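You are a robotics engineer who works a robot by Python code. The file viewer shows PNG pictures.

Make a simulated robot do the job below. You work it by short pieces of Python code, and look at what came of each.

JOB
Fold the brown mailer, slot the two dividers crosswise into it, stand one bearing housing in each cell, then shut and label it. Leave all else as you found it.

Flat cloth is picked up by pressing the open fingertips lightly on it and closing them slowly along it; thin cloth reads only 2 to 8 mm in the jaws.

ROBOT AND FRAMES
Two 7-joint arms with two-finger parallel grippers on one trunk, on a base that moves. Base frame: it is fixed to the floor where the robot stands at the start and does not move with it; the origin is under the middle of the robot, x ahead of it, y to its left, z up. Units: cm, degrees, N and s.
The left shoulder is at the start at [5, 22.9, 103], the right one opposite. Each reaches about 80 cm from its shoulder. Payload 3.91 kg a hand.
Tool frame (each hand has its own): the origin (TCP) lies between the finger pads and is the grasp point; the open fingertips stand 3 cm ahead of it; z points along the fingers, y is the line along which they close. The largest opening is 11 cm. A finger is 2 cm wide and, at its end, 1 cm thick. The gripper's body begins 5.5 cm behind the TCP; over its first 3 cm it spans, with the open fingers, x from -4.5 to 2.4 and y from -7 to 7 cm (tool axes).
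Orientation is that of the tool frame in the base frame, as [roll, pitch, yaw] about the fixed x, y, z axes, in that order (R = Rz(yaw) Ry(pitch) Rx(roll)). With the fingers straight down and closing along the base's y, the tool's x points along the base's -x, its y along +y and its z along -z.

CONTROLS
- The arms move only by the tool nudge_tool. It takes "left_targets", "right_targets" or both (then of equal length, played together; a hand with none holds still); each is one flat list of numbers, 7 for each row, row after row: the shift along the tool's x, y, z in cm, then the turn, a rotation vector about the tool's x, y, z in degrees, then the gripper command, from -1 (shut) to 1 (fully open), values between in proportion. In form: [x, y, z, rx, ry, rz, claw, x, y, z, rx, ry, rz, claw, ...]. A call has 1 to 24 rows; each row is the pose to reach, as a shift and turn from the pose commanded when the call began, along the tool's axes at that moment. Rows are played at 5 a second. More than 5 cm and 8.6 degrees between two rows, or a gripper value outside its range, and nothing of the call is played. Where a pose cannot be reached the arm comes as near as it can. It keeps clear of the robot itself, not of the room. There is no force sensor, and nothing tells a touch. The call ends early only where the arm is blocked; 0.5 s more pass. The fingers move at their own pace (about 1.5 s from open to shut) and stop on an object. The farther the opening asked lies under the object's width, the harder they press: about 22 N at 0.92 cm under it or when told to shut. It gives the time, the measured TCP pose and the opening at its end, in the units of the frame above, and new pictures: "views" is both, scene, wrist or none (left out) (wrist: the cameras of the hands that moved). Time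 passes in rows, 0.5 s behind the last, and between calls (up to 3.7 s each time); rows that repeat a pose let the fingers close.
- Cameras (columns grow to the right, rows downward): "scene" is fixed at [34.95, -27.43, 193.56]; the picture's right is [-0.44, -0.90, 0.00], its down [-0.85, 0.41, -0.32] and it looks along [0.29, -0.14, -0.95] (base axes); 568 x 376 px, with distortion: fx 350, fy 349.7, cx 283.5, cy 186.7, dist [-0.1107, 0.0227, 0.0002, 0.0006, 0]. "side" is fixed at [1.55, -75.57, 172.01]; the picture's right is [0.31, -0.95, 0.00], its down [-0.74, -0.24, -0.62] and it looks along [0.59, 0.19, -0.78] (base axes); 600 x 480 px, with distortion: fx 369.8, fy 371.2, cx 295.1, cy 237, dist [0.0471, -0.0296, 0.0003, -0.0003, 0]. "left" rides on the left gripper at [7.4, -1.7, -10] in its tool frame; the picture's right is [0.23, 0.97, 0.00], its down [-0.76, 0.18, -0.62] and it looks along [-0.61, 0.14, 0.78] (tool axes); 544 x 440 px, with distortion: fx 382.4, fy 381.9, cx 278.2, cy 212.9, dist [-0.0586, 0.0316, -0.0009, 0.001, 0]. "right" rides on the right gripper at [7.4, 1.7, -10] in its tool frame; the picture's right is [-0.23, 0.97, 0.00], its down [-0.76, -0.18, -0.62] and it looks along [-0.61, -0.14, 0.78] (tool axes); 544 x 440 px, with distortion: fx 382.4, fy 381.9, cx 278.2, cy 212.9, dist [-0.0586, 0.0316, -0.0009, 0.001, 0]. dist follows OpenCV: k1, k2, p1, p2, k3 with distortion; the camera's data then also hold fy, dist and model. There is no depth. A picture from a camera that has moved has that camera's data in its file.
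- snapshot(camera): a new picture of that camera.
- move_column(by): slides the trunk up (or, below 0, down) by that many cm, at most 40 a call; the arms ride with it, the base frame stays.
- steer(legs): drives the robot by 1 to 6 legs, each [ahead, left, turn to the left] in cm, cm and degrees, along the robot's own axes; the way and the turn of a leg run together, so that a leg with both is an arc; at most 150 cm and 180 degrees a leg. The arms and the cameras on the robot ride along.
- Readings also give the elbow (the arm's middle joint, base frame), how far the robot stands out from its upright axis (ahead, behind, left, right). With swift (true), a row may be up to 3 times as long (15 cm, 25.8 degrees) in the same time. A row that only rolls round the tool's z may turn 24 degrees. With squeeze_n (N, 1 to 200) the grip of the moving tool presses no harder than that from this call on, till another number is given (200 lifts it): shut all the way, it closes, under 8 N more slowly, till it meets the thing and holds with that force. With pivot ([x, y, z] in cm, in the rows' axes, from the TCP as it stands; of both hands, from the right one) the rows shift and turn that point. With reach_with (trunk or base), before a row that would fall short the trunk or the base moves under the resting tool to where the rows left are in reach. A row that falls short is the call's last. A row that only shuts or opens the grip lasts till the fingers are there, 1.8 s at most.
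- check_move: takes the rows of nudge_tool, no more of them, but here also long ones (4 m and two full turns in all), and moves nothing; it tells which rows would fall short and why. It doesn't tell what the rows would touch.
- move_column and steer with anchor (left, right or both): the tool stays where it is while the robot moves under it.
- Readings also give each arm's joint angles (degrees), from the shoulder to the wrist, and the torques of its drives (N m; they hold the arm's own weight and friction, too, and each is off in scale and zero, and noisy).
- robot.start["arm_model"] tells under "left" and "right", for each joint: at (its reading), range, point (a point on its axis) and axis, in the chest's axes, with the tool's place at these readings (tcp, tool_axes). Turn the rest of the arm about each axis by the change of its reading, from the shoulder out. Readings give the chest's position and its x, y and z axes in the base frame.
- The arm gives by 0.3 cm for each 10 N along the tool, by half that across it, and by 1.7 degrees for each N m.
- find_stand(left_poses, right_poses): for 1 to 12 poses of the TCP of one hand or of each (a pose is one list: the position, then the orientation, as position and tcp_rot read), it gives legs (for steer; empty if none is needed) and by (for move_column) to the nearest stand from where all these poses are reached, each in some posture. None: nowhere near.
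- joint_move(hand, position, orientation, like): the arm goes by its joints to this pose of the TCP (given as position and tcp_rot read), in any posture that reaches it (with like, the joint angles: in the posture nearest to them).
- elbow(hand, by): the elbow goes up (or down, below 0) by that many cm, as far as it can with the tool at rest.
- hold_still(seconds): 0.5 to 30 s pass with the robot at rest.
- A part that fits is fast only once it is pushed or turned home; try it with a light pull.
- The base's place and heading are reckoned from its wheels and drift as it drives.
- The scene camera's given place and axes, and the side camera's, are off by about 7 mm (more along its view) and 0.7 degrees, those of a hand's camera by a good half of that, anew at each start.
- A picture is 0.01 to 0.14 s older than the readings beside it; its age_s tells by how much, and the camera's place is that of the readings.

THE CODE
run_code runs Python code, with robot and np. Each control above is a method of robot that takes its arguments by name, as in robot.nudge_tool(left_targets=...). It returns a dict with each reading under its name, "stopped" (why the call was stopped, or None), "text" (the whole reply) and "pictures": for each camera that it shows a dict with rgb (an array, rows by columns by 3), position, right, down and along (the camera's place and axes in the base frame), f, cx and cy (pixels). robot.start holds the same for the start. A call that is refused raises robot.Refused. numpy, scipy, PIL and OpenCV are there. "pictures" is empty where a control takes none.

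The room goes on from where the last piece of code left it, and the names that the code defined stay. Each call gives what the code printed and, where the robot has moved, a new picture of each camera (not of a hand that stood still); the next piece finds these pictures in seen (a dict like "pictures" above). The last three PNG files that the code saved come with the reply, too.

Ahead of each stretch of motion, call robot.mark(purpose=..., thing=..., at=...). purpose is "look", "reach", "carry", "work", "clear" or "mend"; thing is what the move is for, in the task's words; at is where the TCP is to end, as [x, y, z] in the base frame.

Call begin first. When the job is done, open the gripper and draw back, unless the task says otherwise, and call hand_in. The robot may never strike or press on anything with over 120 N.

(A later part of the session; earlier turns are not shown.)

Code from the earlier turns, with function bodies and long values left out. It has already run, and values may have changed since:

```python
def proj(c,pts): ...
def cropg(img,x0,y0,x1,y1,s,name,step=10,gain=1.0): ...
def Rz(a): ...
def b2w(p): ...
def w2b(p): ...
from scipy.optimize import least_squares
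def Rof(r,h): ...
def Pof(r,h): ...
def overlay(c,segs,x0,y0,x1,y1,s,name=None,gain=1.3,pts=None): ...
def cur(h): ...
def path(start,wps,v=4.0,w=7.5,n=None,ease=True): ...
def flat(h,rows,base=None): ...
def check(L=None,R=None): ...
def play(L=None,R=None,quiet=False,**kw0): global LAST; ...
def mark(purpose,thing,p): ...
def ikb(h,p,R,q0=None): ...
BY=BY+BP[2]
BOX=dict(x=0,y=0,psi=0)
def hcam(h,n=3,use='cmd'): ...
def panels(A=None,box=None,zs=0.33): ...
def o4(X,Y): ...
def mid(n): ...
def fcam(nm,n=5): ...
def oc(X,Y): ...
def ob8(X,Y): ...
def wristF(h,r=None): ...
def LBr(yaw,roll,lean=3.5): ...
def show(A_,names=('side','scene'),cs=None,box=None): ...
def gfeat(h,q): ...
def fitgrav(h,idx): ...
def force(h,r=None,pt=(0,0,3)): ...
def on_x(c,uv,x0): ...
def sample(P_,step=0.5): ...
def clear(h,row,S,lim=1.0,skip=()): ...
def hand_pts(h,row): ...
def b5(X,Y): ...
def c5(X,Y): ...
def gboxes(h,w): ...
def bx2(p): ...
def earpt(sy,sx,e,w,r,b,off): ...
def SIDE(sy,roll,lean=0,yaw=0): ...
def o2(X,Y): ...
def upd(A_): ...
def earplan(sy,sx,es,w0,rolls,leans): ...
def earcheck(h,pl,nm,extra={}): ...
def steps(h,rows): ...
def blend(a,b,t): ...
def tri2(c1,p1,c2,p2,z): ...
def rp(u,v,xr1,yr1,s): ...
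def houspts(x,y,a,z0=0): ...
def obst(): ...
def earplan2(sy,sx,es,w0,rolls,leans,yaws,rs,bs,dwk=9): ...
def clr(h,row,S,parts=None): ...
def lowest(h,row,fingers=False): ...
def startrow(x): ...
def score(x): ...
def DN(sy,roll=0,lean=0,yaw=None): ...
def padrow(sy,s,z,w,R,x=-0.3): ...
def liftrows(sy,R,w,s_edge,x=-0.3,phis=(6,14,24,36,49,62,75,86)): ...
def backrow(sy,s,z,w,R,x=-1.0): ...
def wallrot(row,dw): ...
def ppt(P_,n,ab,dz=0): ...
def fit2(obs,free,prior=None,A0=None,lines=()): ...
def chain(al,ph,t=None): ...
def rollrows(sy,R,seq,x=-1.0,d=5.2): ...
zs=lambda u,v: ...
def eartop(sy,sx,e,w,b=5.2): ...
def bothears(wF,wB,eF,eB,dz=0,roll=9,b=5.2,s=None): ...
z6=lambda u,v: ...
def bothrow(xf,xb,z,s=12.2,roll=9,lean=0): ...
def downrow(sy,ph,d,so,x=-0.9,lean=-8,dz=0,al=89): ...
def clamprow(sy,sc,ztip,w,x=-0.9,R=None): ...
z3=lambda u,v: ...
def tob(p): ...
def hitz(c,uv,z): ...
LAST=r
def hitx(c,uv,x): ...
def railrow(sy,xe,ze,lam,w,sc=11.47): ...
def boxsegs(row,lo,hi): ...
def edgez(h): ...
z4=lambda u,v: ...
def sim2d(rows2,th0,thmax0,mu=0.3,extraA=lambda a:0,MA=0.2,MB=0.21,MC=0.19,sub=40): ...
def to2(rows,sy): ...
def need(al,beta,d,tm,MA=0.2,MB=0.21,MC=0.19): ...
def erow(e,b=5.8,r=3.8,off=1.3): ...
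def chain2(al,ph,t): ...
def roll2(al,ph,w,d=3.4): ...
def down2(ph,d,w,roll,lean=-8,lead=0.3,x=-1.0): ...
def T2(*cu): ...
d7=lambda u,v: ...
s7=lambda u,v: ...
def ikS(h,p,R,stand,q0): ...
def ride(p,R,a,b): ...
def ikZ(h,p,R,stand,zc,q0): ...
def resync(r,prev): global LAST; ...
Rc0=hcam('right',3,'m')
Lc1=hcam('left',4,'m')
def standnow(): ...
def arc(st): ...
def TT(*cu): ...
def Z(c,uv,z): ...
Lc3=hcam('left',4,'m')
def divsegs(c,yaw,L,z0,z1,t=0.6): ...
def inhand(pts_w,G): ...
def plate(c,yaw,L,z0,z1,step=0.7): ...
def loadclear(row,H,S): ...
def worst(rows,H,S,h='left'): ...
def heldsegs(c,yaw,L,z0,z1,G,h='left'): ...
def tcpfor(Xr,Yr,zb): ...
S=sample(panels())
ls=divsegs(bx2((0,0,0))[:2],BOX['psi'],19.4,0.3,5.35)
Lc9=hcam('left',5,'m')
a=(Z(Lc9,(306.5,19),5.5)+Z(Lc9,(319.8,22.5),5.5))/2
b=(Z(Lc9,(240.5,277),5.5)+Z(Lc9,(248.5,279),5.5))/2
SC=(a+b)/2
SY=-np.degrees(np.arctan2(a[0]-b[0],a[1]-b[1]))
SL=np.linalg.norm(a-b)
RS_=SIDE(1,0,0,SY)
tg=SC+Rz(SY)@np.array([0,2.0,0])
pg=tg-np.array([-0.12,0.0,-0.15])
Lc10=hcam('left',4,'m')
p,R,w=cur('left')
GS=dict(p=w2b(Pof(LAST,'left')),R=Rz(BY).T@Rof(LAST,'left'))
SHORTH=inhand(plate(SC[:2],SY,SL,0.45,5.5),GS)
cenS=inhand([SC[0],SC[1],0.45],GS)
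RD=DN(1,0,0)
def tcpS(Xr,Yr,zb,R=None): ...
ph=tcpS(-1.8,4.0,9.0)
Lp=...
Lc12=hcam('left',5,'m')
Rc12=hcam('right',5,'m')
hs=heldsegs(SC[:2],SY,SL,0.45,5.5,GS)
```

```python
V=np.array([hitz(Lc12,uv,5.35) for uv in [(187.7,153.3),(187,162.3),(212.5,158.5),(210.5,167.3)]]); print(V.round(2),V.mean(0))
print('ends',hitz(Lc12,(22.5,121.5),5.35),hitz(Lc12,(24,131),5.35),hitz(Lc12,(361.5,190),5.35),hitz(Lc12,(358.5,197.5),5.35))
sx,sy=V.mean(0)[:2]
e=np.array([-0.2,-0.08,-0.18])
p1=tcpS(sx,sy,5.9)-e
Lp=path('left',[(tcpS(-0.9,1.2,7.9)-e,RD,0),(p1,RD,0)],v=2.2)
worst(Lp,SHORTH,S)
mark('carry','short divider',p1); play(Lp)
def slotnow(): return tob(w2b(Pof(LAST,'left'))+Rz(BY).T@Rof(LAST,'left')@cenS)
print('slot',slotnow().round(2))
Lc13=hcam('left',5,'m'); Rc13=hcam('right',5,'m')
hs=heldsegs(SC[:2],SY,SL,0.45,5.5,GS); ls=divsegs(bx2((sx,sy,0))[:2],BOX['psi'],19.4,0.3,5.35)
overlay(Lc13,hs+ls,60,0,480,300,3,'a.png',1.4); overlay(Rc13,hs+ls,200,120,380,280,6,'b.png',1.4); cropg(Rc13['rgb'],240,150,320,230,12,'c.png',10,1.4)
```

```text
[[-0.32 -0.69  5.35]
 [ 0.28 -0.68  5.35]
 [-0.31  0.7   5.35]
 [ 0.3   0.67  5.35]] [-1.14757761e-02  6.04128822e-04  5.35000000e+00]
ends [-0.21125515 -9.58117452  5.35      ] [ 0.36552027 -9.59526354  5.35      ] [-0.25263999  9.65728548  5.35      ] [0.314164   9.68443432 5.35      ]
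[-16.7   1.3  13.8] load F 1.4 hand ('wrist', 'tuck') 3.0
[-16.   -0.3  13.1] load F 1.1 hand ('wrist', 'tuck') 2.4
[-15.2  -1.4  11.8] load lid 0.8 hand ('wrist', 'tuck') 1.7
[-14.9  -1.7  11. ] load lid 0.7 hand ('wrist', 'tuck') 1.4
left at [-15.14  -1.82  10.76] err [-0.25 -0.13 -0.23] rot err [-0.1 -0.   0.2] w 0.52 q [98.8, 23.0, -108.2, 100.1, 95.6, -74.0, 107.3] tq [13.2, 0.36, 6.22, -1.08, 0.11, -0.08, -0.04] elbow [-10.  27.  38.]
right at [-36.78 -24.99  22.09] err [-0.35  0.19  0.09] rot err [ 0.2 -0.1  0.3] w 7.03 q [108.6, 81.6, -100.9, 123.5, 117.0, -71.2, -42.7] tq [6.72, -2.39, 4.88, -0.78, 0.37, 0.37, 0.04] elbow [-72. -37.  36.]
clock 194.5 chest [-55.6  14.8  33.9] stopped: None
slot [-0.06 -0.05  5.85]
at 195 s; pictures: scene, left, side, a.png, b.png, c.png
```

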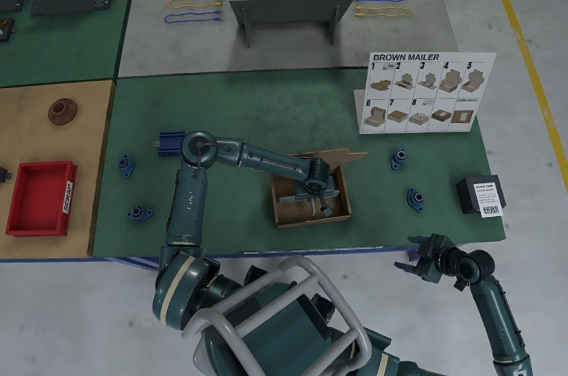

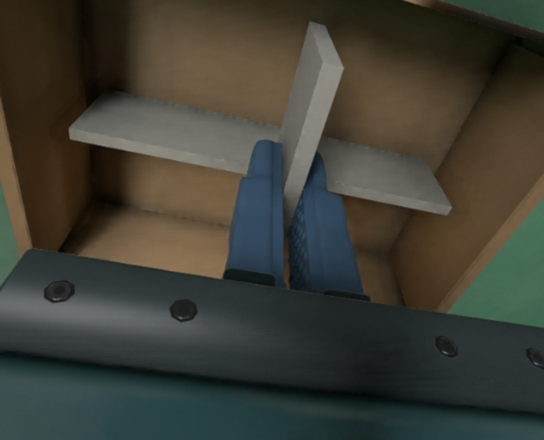

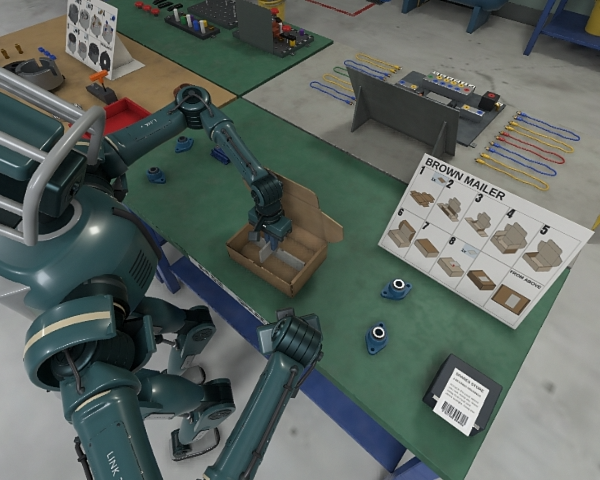

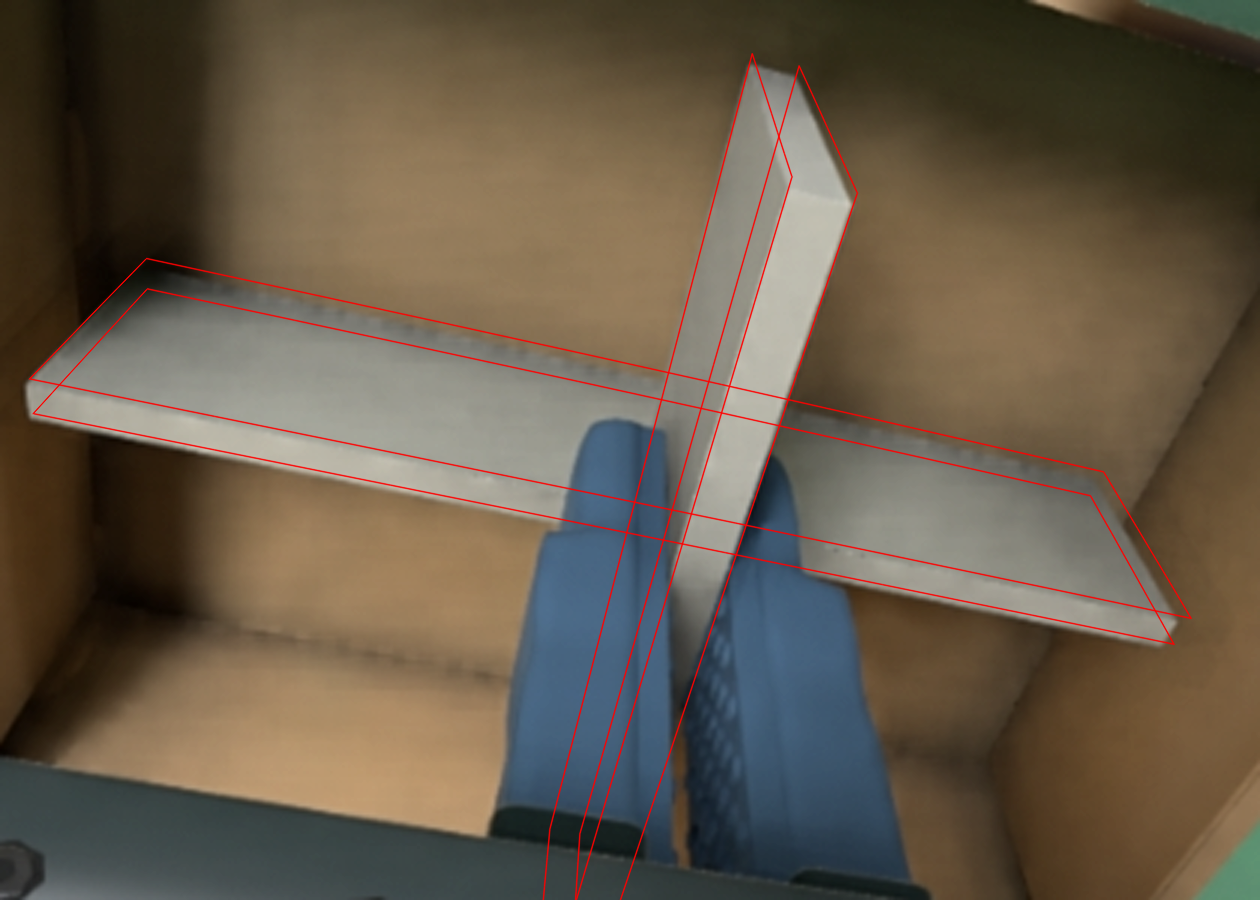

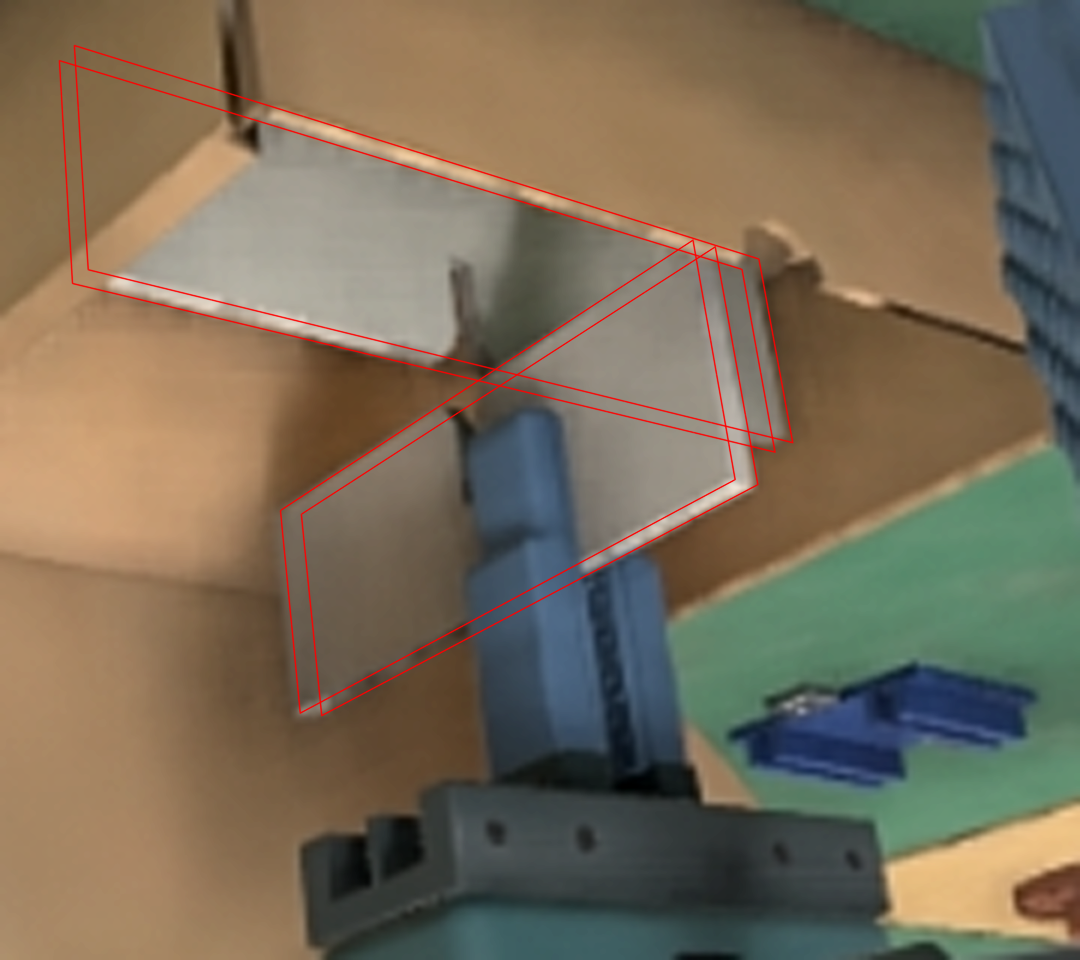

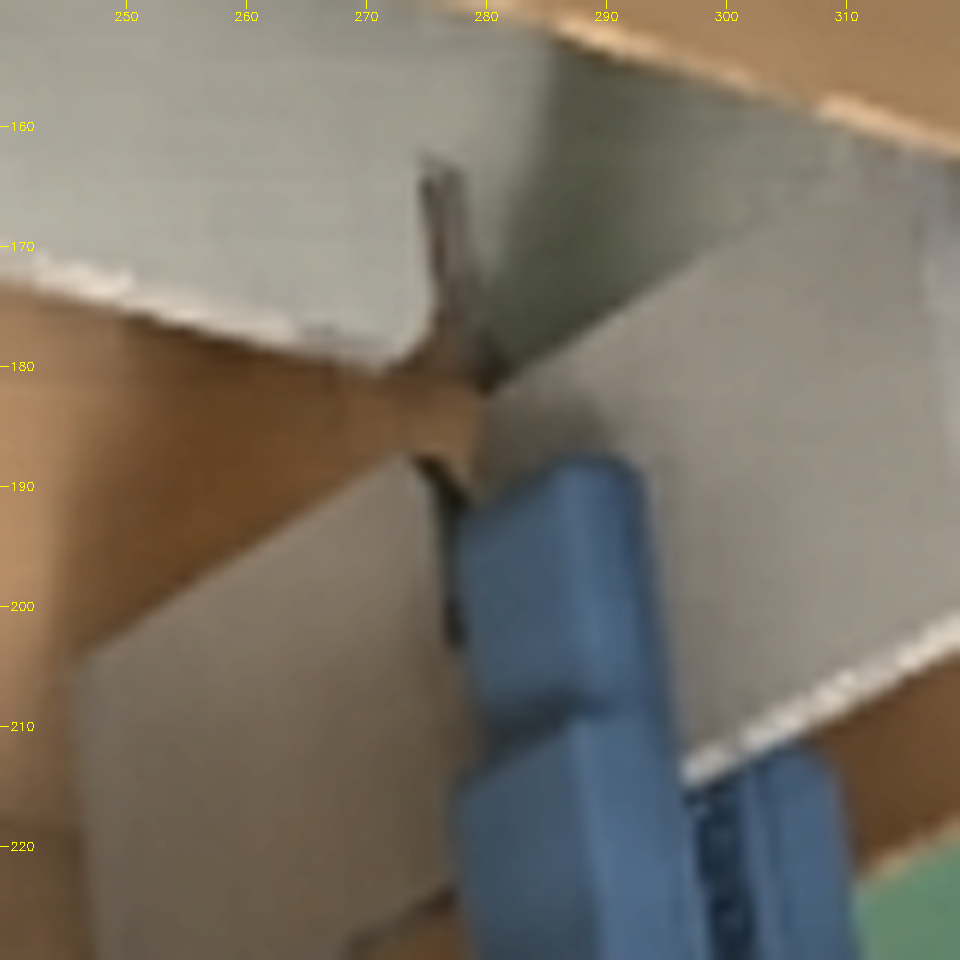

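```python
p,R,w=cur('left'); d=Rz(BOX['psi'])@np.array([0.07,0.05,0])
f0=force('left')
Lp=[(p+d+[0,0,-dz],R,0) for dz in (0.8,2.0,3.0,3.8)]
mark('work','short divider',p+d+[0,0,-5.55]); play(Lp)
print('slot',slotnow().round(2),f0,force('left'))
Lc14=hcam('left',4,'m'); Rc14=hcam('right',4,'m')
hs=heldsegs(SC[:2],SY,SL,0.45,5.5,GS)
overlay(Lc14,hs+ls,40,0,520,300,2,'a.png',1.4); overlay(Rc14,hs+ls,200,120,380,280,6,'b.png',1.4);
```

```text
left at [-14.91  -1.6    6.98] err [-0.09  0.03 -0.21] rot err [-0.1 -0.   0.2] w 0.52 q [95.5, 22.2, -111.3, 99.1, 92.1, -70.2, 107.8] tq [12.65, 0.36, 5.82, -0.52, -0.09, 0.06, -0.01] elbow [-9. 26. 36.]
right at [-36.78 -24.99  22.09] err [-0.35  0.19  0.09] rot err [ 0.2 -0.1  0.3] w 7.03 q [108.5, 81.6, -100.9, 123.5, 117.0, -71.2, -42.7] tq [6.47, -2.52, 4.81, -0.56, 0.4, 0.4, -0.02] elbow [-72. -37.  36.]
clock 195.7 chest [-55.6  14.8  33.9] stopped: None
slot [0.17 0.15 2.07] [ 0.  -0.6 -1.1] [-0.6  0.3  0.7]
at 196 s; pictures: scene, left, side, a.png, b.png
```

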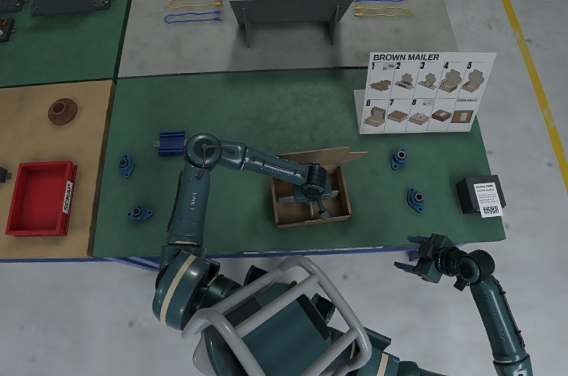

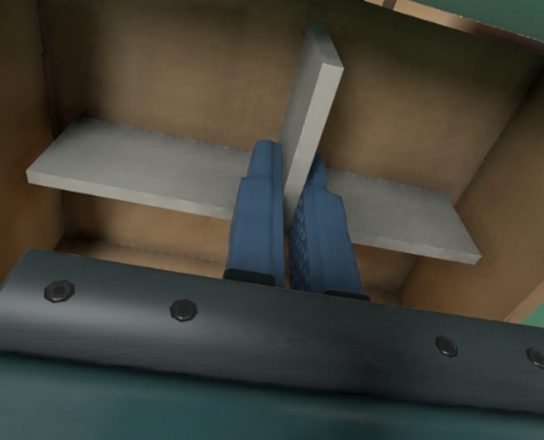

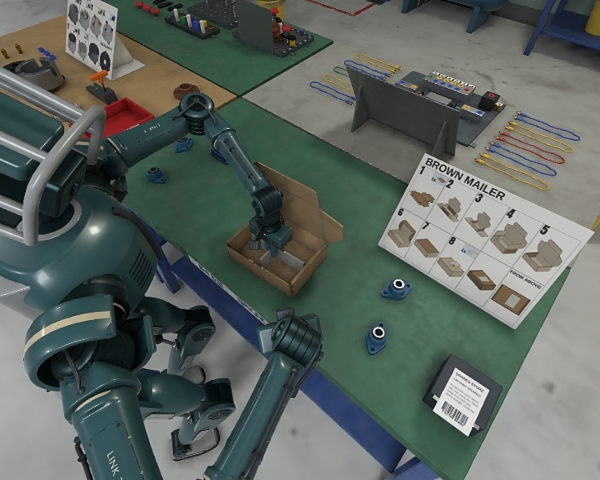

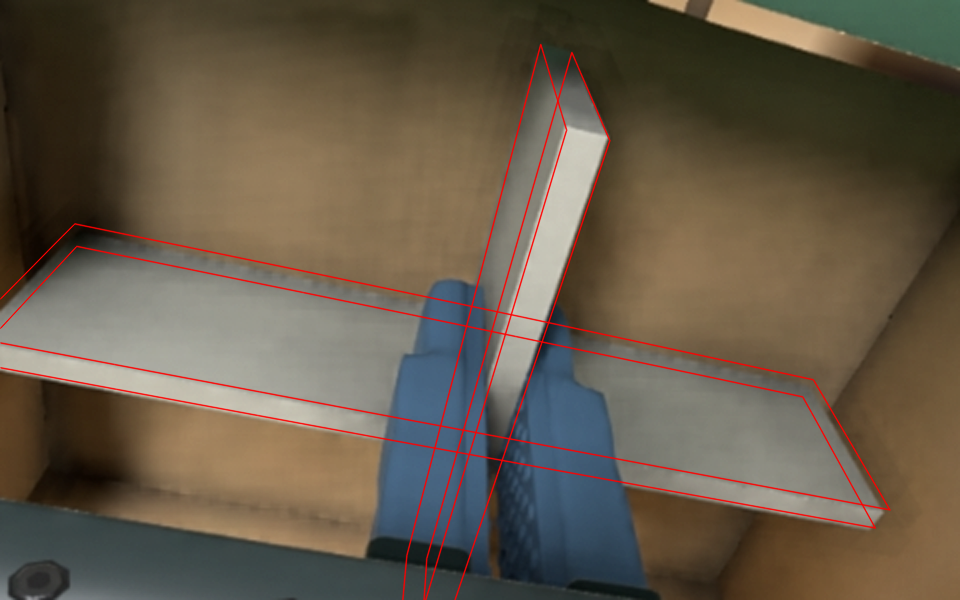

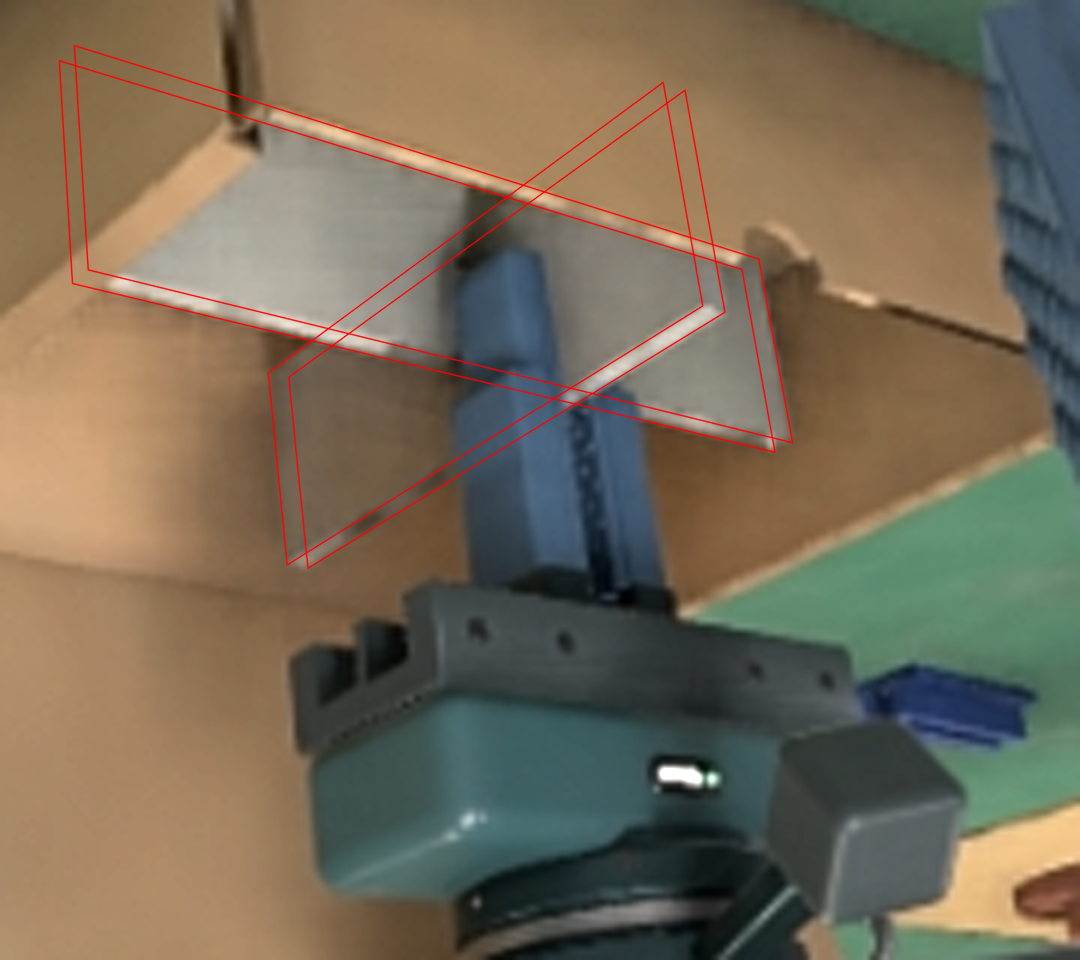

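```python
p,R,w=cur('left')
Lp=[(p+[0,-0.04,-dz],R,0) for dz in (0.8,1.5,1.9,2.1)]
play(Lp)
print('slot',slotnow().round(2),force('left'))
Lc15=hcam('left',4,'m'); Rc15=hcam('right',4,'m')
hs=heldsegs(SC[:2],SY,SL,0.45,5.5,GS)
overlay(Lc15,hs+ls,0,0,544,300,2,'a.png',1.4); cropg(Rc15['rgb'],200,120,380,280,6,'b.png',10,1.4);
```

```text
left at [-14.9   -1.69   5.13] err [-0.08 -0.02  0.04] rot err [-0.1  0.1  0.2] w 0.52 q [93.2, 21.6, -112.1, 97.5, 90.3, -68.7, 107.5] tq [11.71, 0.09, 5.33, -0.58, 0.07, 0.15, -0.04] elbow [-9. 26. 35.]
right at [-36.8  -24.98  22.11] err [-0.36  0.2   0.11] rot err [ 0.2 -0.1  0.3] w 7.03 q [108.5, 81.6, -100.9, 123.5, 117.0, -71.2, -42.7] tq [6.72, -2.19, 5.09, -0.64, 0.37, 0.44, -0.06] elbow [-72. -37.  36.]
clock 196.7 chest [-55.6  14.8  33.9] stopped: None
slot [0.17 0.07 0.22] [0.1 0.5 2.7]
at 197 s; pictures: scene, left, side, a.png, b.png
```

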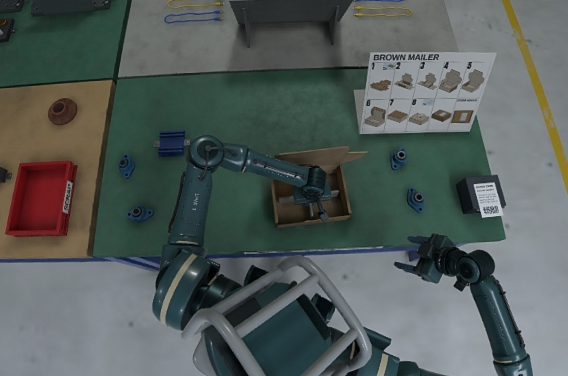

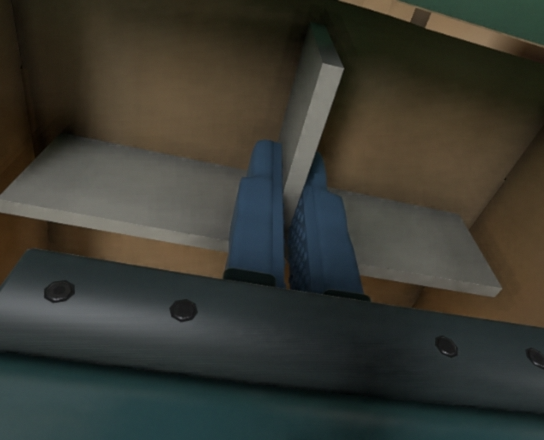

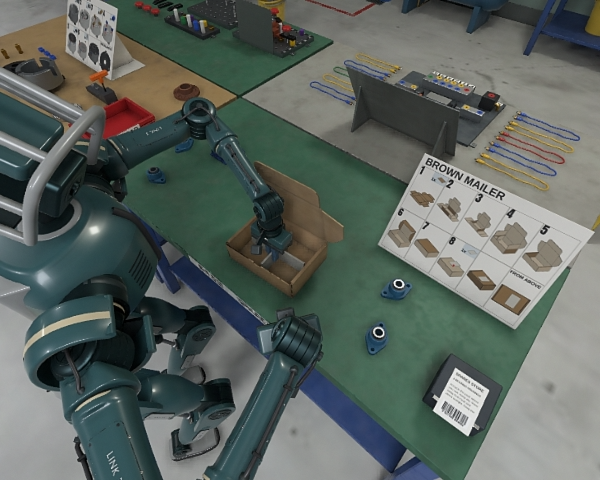

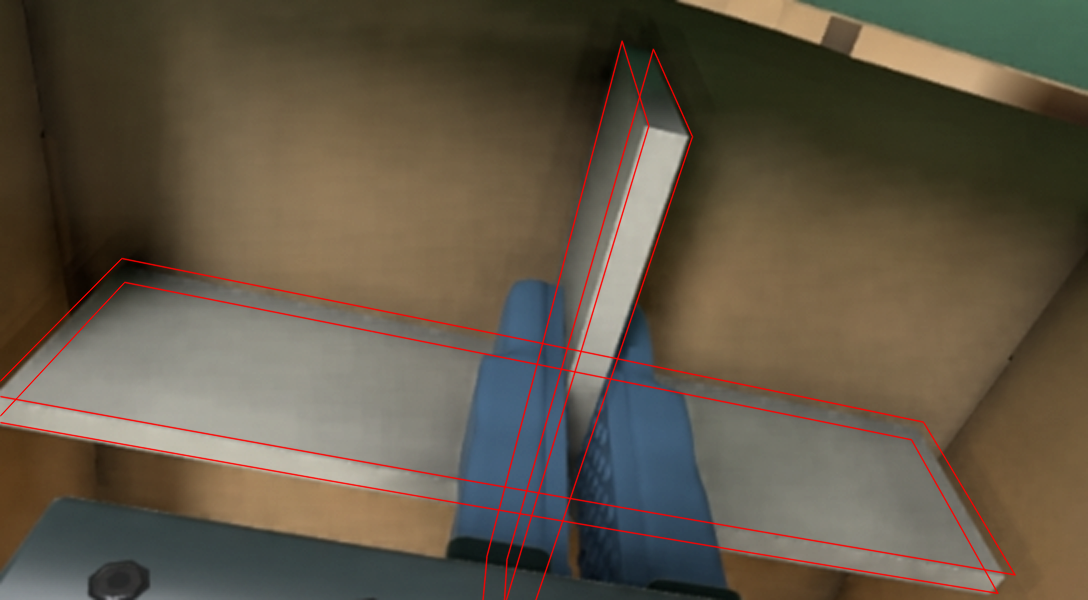

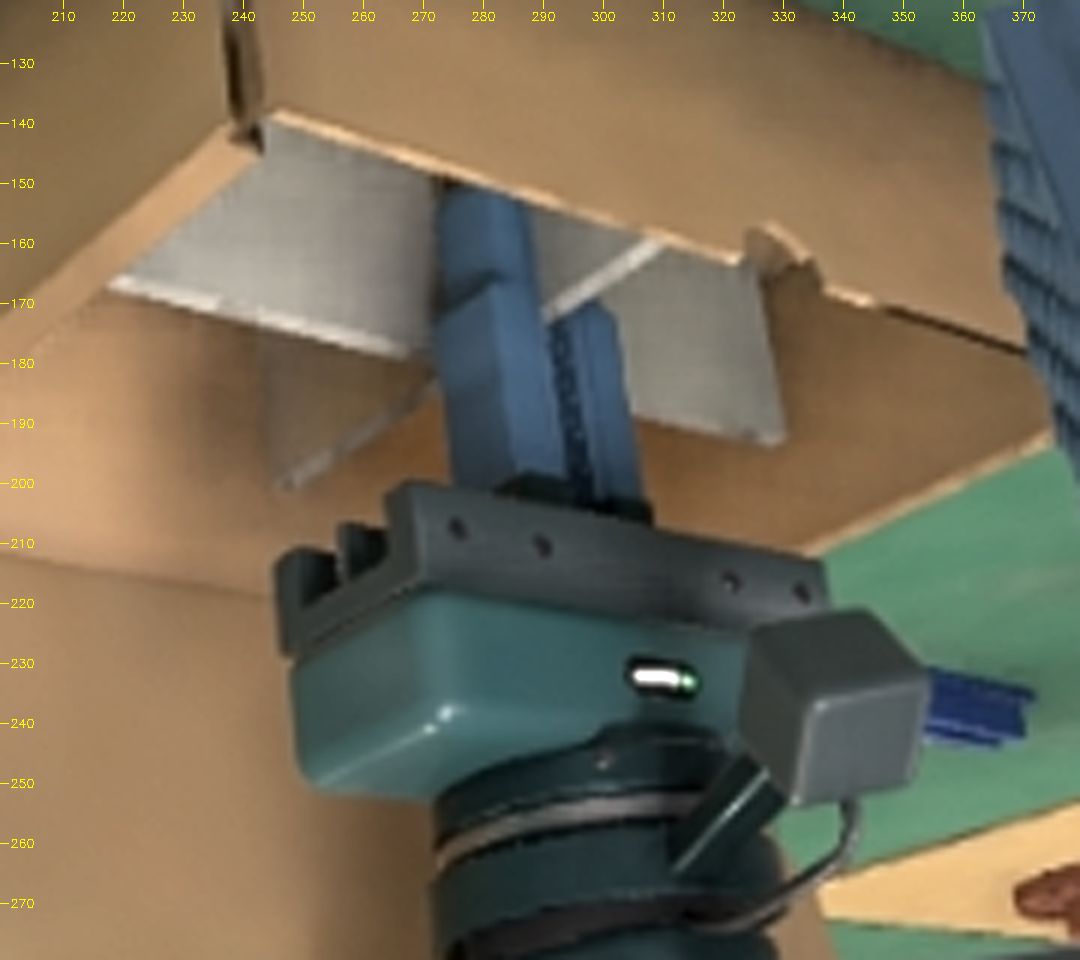

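```python
cropg(Lc1['rgb'],165,50,290,190,7,'a.png',10,1.6); cropg(Lc1['rgb'],390,160,510,270,8,'b.png',10,1.6)
cropg(Rc0['rgb'],0,125,90,230,8,'c.png',10,1.6)
```

```text
at 197 s; pictures: a.png, b.png, c.png
```

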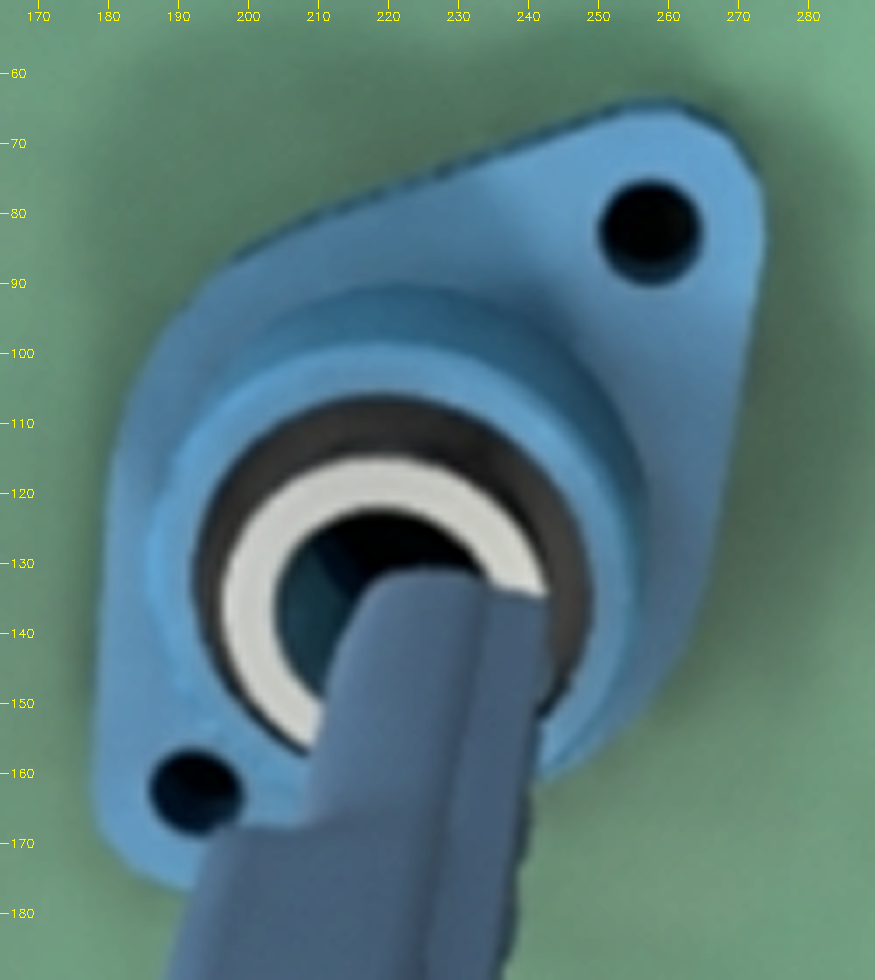

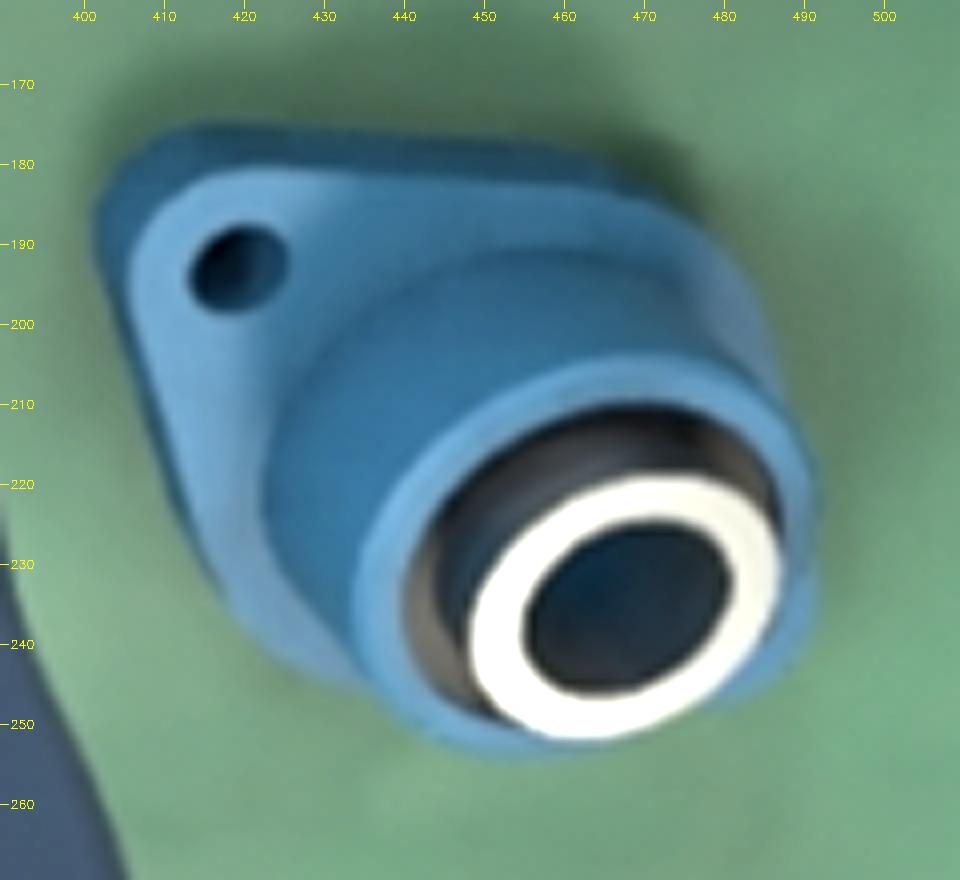

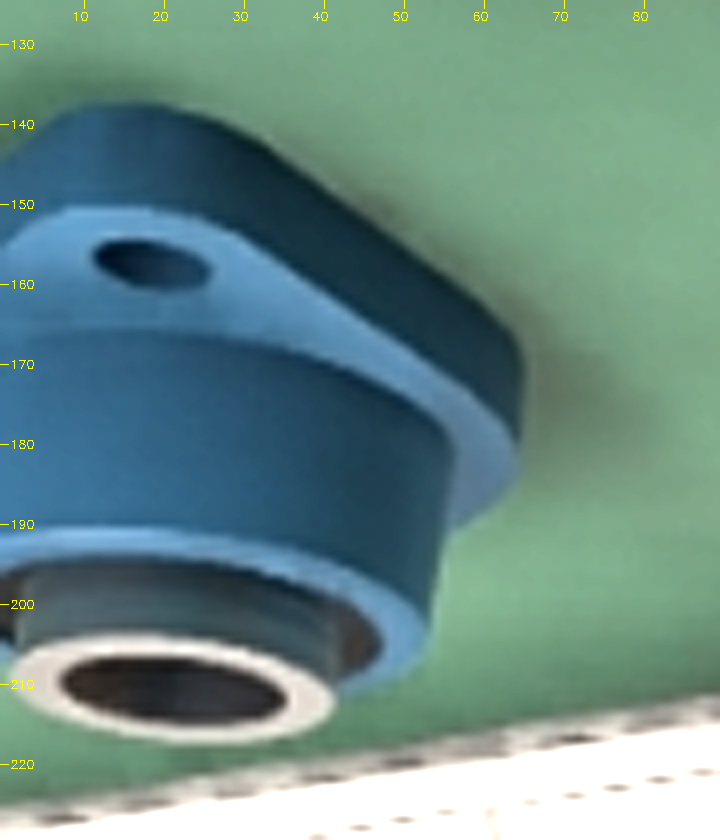

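```python
from scipy.spatial import ConvexHull
HP=dict(a=3.5,r1=1.1,r0=2.75,h1=1.05,r2=2.3,h2=2.7,r3=1.45,h3=3.8)
def hcurves(x,y,ang,hp=None,z0=0.05,n=240):
    q=hp or HP; t=np.linspace(0,2*np.pi,n,endpoint=False); u=np.c_[np.cos(t),np.sin(t)]
    cs=np.array([[0,0],[q['a'],0],[-q['a'],0]]); rs=np.array([q['r0'],q['r1'],q['r1']])
    k=np.argmax(u@cs.T+rs,1); fl=cs[k]+u*rs[k][:,None]
    def P3(xy,z): return np.c_[xy,np.full(len(xy),z)]@Rz(ang).T+[x,y,z0]
    return dict(fb=P3(fl,0),ft=P3(fl,q['h1']),bb=P3(u*q['r2'],q['h1']),bt=P3(u*q['r2'],q['h2']),ct=P3(u*q['r3'],q['h3']),hole=P3(cs[1:],q['h1']),cc=P3(cs[:1],q['h3']))
def cres(c,C,obs):
    out=[]
    for k,pts in obs.items():
        uv=proj(c,b2w(C[k]))
        for p_ in pts:
            if k in('hole','cc'): out+=list((uv[np.argmin(np.linalg.norm(uv-p_,axis=1))]-p_)*1.5); continue
            A_,B_=uv,np.roll(uv,-1,0); d=B_-A_; t=np.clip(((p_-A_)*d).sum(1)/np.maximum((d*d).sum(1),1e-9),0,1); e_=np.linalg.norm(A_+d*t[:,None]-p_,axis=1); i=np.argmin(e_)
            out.append(e_[i]*np.sign(d[i,0]*(p_[1]-A_[i,1])-d[i,1]*(p_[0]-A_[i,0])))
    return out
o3=dict(fb=[(415,175),(401,187),(404,180),(440,176.5),(460,178.3)],ft=[(405.5,194),(410,185),(422,180),(445,182),(468,184.5),(480,192),(417,234),(425,242),(411,215)],hole=[(419.3,193)],bb=[(457,190.5),(435,198),(422,222),(473,193)],bt=[(470,203.7),(450,208),(433.5,234),(440,248),(457,254),(491.5,222),(484,208)],ct=[(448,239),(463,252),(487,231),(472,218.5),(455,224)])
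o4=dict(hole=[(257.5,82.7),(192.7,162.7)],ft=[(274,83),(268,69),(258,65.5),(230,74),(200,86),(181,113),(177.5,162),(183,173),(264,137),(269,110)],bt=[(219,98.5),(185.5,128),(255.5,135),(190,113),(245,112)],bb=[(222,90),(240,95)],ct=[(196,136),(219,114.5),(242.5,134),(208,156)])
o1=dict(fb=[(17,137),(30,140.5),(50,154),(63,164.5)],ft=[(13,150),(28,153),(45,164.5),(62,177),(64.3,182)],hole=[(18.5,157.5)],bb=[(15,165.7),(40,169.5),(55,177)],bt=[(13,190.3),(40,194),(53,204)],ct=[(19,204),(41.5,212.3),(23,217.3),(1,208.5)])
ks=list(HP)
def f(x):
    hp=dict(zip(ks,x[9:]))
    return np.r_[cres(Lc1,hcurves(*x[0:3],hp),o3),cres(Lc1,hcurves(*x[3:6],hp),o4),cres(Rc0,hcurves(*x[6:9],hp),o1)]
s=least_squares(f,np.r_[5.3,61.05,4.6,-12.75,55.45,90,-1.2,-35.2,-33,[HP[k] for k in ks]],loss='soft_l1',diff_step=1e-3)
print(s.x.round(2),np.abs(s.fun).mean(),np.abs(s.fun).max()); HP=dict(zip(ks,s.x[9:].round(2).tolist())); print(HP)
HH={'H3':s.x[0:3],'H4':s.x[3:6],'H1':s.x[6:9],'H2':np.array([-16.8,-38.05,13])}
def hsegs(x,y,ang,z0=0.05):
    C=hcurves(x,y,ang,z0=z0,n=32); sg=[]
    for k in ('fb','ft','bt','ct'):
        P_=b2w(C[k]); sg+=[(P_[i],P_[(i+1)%len(P_)]) for i in range(len(P_))]
    return sg
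overlay(Lc1,hsegs(*HH['H3'])+hsegs(*HH['H4']),160,40,520,280,3,'a.png',1.4);
```

```text
[  4.89  61.27   4.8  -12.99  55.8   89.49  -1.36 -34.92 -33.17   3.54
   1.05   2.83   1.09   2.18   3.16   1.41   3.95] 0.3712708667416614 3.0155718697998255
{'a': 3.54, 'r1': 1.05, 'r0': 2.83, 'h1': 1.09, 'r2': 2.18, 'h2': 3.16, 'r3': 1.41, 'h3': 3.95}
at 197 s; pictures: a.png
```

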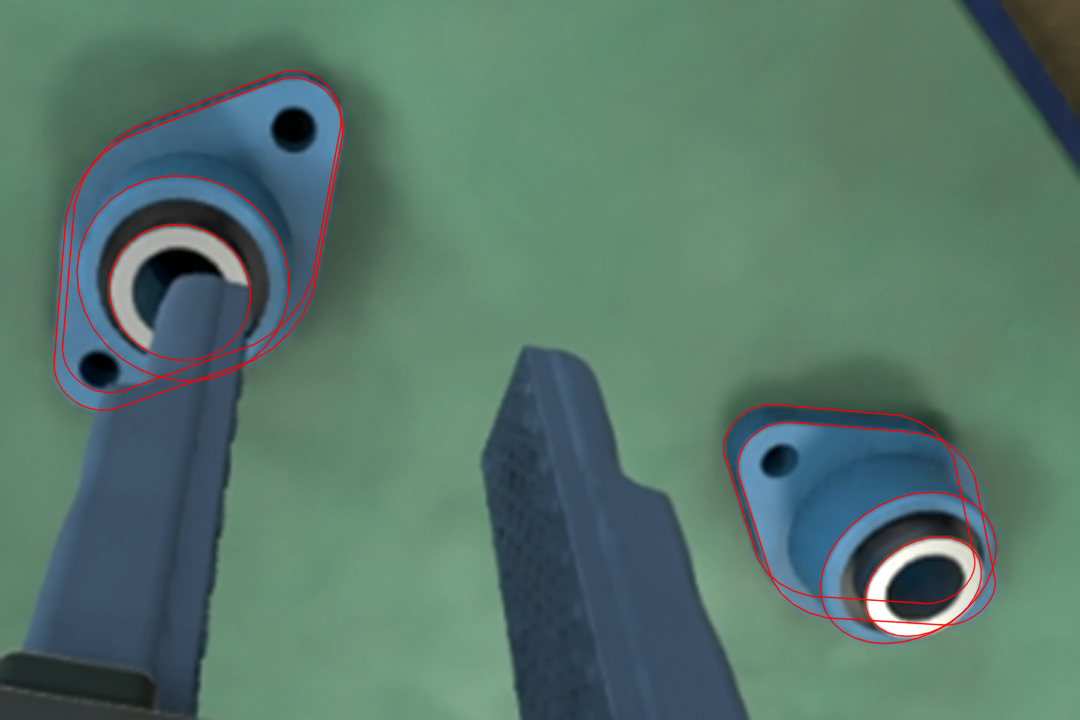

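```python
def hpts(x,y,ang,z0=0.05):
    C=hcurves(x,y,ang,z0=z0,n=48); P_=[C[k] for k in ('fb','ft','bb','bt','ct','cc')]
    P_.append((C['bb']+C['bt'])/2); P_.append((C['ft']+C['bb'])/2)
    return np.vstack(P_)
CR=np.array([0.08,0.03])
def scene_pts(placed=()):
    S=sample(panels()); c=bx2((CR[0],CR[1],0))
    S['long']=np.vstack([plate(c[:2]+d,BOX['psi'],19.4,0.33,5.35,0.4) for d in ([0.3,0],[-0.3,0])])
    S['short']=np.vstack([plate(c[:2]+d,BOX['psi']+90,14.3,0.33,5.35,0.4) for d in ([0,0.3],[0,-0.3])])
    for k in HH: S[k]=hpts(*HH[k])
    return S
S=scene_pts()
def grasp_tcp(hh,R,lean,z0=0.05):
    """TCP so that the fingers flank the boss with their lowest corner 0.4 above the flange"""
    zt=R[:,2]; s_=np.sin(np.radians(abs(lean))); ztip=z0+HP['h1']+0.4+s_*1.0
    mid=np.array([hh[0],hh[1],z0+2.55]); tip=mid+zt*(mid[2]-ztip)/(-zt[2]); return tip-3.05*zt
R4=DN(1,0,-22,HH['H4'][2]-90); g4=grasp_tcp(HH['H4'],R4,22); print(g4)
p,R,w=cur('left'); p0=p+[0,0,0.15]
pre4=g4-5.5*R4[:,2]
Lp=path((p0,R,2.6),[(p0+[0,0,4],R,2.8),(np.array([-16,4,13]),blend(R,R4,0.1),4),(np.array([-16.5,20,13.3]),blend(R,R4,0.4),6),(np.array([-16,42,12]),blend(R,R4,0.85),7),(pre4,R4,7.0)],v=4.6,w=7)
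for r_ in Lp:
    c=clr('left',r_,S); k=min(c,key=c.get); print(r_[0].round(1),k,round(c[k],1))
check([(p0,R,2.6)]+Lp+[(g4,R4,7)])
print(ikb('left',g4,R4))
```

```text
[-13.85089022  55.80573237   4.74251735]
[-14.8  -1.7   7.5] ('f+', 'long') 0.5
[-15.2  -0.1  11.4] ('wrist', 'tuck') 1.9
[-16.   4.  13.] ('wrist', 'tuck') 2.9
[-16.2   8.5  13.2] ('f+', 'sL') 2.7
[-16.4  13.1  13.3] ('f-', 'iL') 2.5
[-16.5  17.6  13.3] ('f-', 'sL') 4.7
[-16.5  22.1  13.3] ('motor', 'dL') 6.7
[-16.4  26.6  13.1] ('rail', 'dL') 8.5
[-16.3  31.1  12.9] ('rail', 'dL') 11.5
[-16.1  35.7  12.5] ('f+', 'H4') 14.2
[-16.   40.2  12.2] ('f+', 'H4') 10.6
[-16.   44.7  11.7] ('f+', 'H4') 7.3
[-15.9  49.1  11.1] ('f+', 'H4') 4.4
[-15.9  53.6  10.3] ('f+', 'H4') 3.4
[-15.9  55.8   9.8] ('f+', 'H4') 3.9
17 rows: left hand would fall short: row 9, 10, 11, 12, 13, 14, 15, 16, 17 (row 9: joint 4 at its end (1 is at the shoulder); short by 4.6 cm and 2.0 degrees; another posture of the arm reaches the last pose; with reach_with the robot looks for a place from which the rows are in reach)
(array([ 40.86567273, 128.40822581, -98.32292227, 123.33034127,
        61.9415539 , -15.50240785,  48.45111189]), np.float64(5.876756245985062e-09), np.float64(3.587778036365243e-08), array([-37.45421098,  60.16387077,  47.13223362]), np.float64(18.591774191259532))
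at 197 s; pictures: scene, side
```

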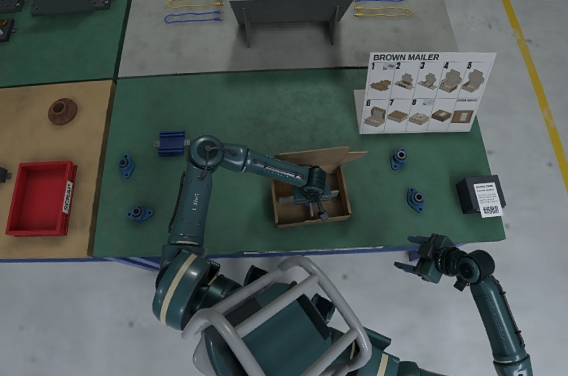

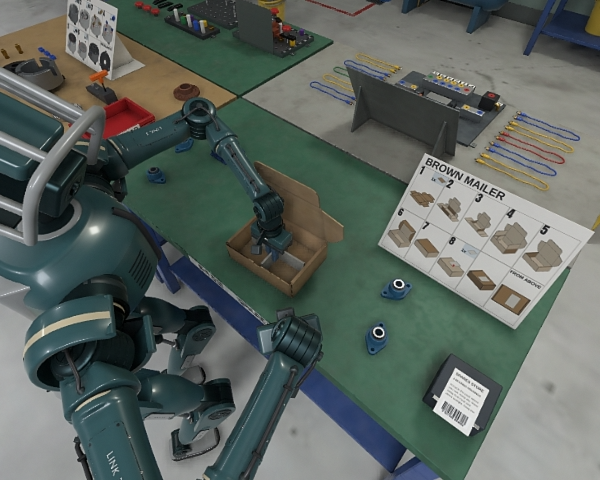

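```python
R3=SIDE(1,0,0,HH['H3'][2]); g3=grasp_tcp(HH['H3'],R3,0); pre3=g3+[0,0,6]
Lp=path((p0,R,2.6),[(p0+[0,0,4],R,2.8),(np.array([-15.6,4,13]),blend(R,R3,0.03),4),(np.array([-15,20,13.3]),blend(R,R3,0.25),6),(np.array([-6,42,12]),blend(R,R3,0.65),7),(pre3,R3,7.0)],v=4.6,w=7)
for r_ in Lp:
    c=clr('left',r_,S); k=min(c,key=c.get); print(r_[0].round(1),k,round(c[k],1))
L_=[(p0,R,0),(p0,R,2.6)]+Lp
t=robot.check_move(left_targets=flat('left',L_+[(g3,R3,7)]))['text']; print(t)
if 'every row' in t:
    mark('clear','short divider',p0+[0,0,4]); play(L_[:2],quiet=True)
    mark('reach','bearing housing',pre3); play(L_[2:])
    Lc16=hcam('left',4,'m'); Rc16=hcam('right',4,'m'); Dc=fcam('side',4); Sc=fcam('scene',4)
    overlay(Lc16,hsegs(*HH['H3']),140,20,420,260,4,'a.png',1.4); cropg(Rc16['rgb'],200,120,380,280,6,'b.png',10,1.4)
```

```text
[-14.8  -1.7   7.5] ('f+', 'long') 0.5
[-15.1   0.   11.4] ('wrist', 'tuck') 1.5
[-15.6   4.2  13. ] ('wrist', 'tuck') 1.7
[-15.5   8.8  13.2] ('wrist', 'tuck') 1.8
[-15.4  13.4  13.3] ('motor', 'dL') 2.4
[-15.1  18.   13.3] ('motor', 'dL') 3.0
[-14.7  22.5  13.3] ('motor', 'dL') 4.6
[-13.4  26.9  13.1] ('motor', 'dL') 7.6
[-11.6  31.2  12.8] ('housing', 'dL') 10.5
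[-9.5 35.2 12.5] ('housing', 'dL') 13.8
[-7.4 39.3 12.2] ('f+', 'H4') 14.0
[-5.3 43.4 11.9] ('f-', 'H4') 12.4
[-3.3 47.5 11.6] ('f-', 'H4') 10.1
[-1.1 51.5 11.3] ('f+', 'H3') 7.4
[ 1.3 55.4 11. ] ('f+', 'H3') 4.6
[ 3.7 59.3 10.7] ('f+', 'H3') 3.7
[ 4.9 61.3 10.6] ('f+', 'H3') 4.1
every row is in reach
left at [ 4.62 61.08 10.34] err [-0.27 -0.19 -0.25] rot err [ 0.2  0.1 -0.1] w 7.0 q [107.2, 95.5, -113.5, 66.1, 91.0, -83.5, -84.7] tq [3.78, -4.01, 5.79, 0.09, -0.12, 0.05, 0.01] elbow [-25.  59.  33.]
right at [-36.79 -24.99  22.09] err [-0.36  0.19  0.09] rot err [ 0.2 -0.1  0.3] w 7.03 q [108.7, 81.6, -100.8, 123.5, 117.2, -71.4, -42.6] tq [6.65, -3.14, 4.95, -0.82, 0.42, 0.39, -0.02] elbow [-72. -37.  35.]
clock 201.6 chest [-55.6  14.7  33.8] stopped: None
at 202 s; pictures: scene, left, side, a.png, b.png
```

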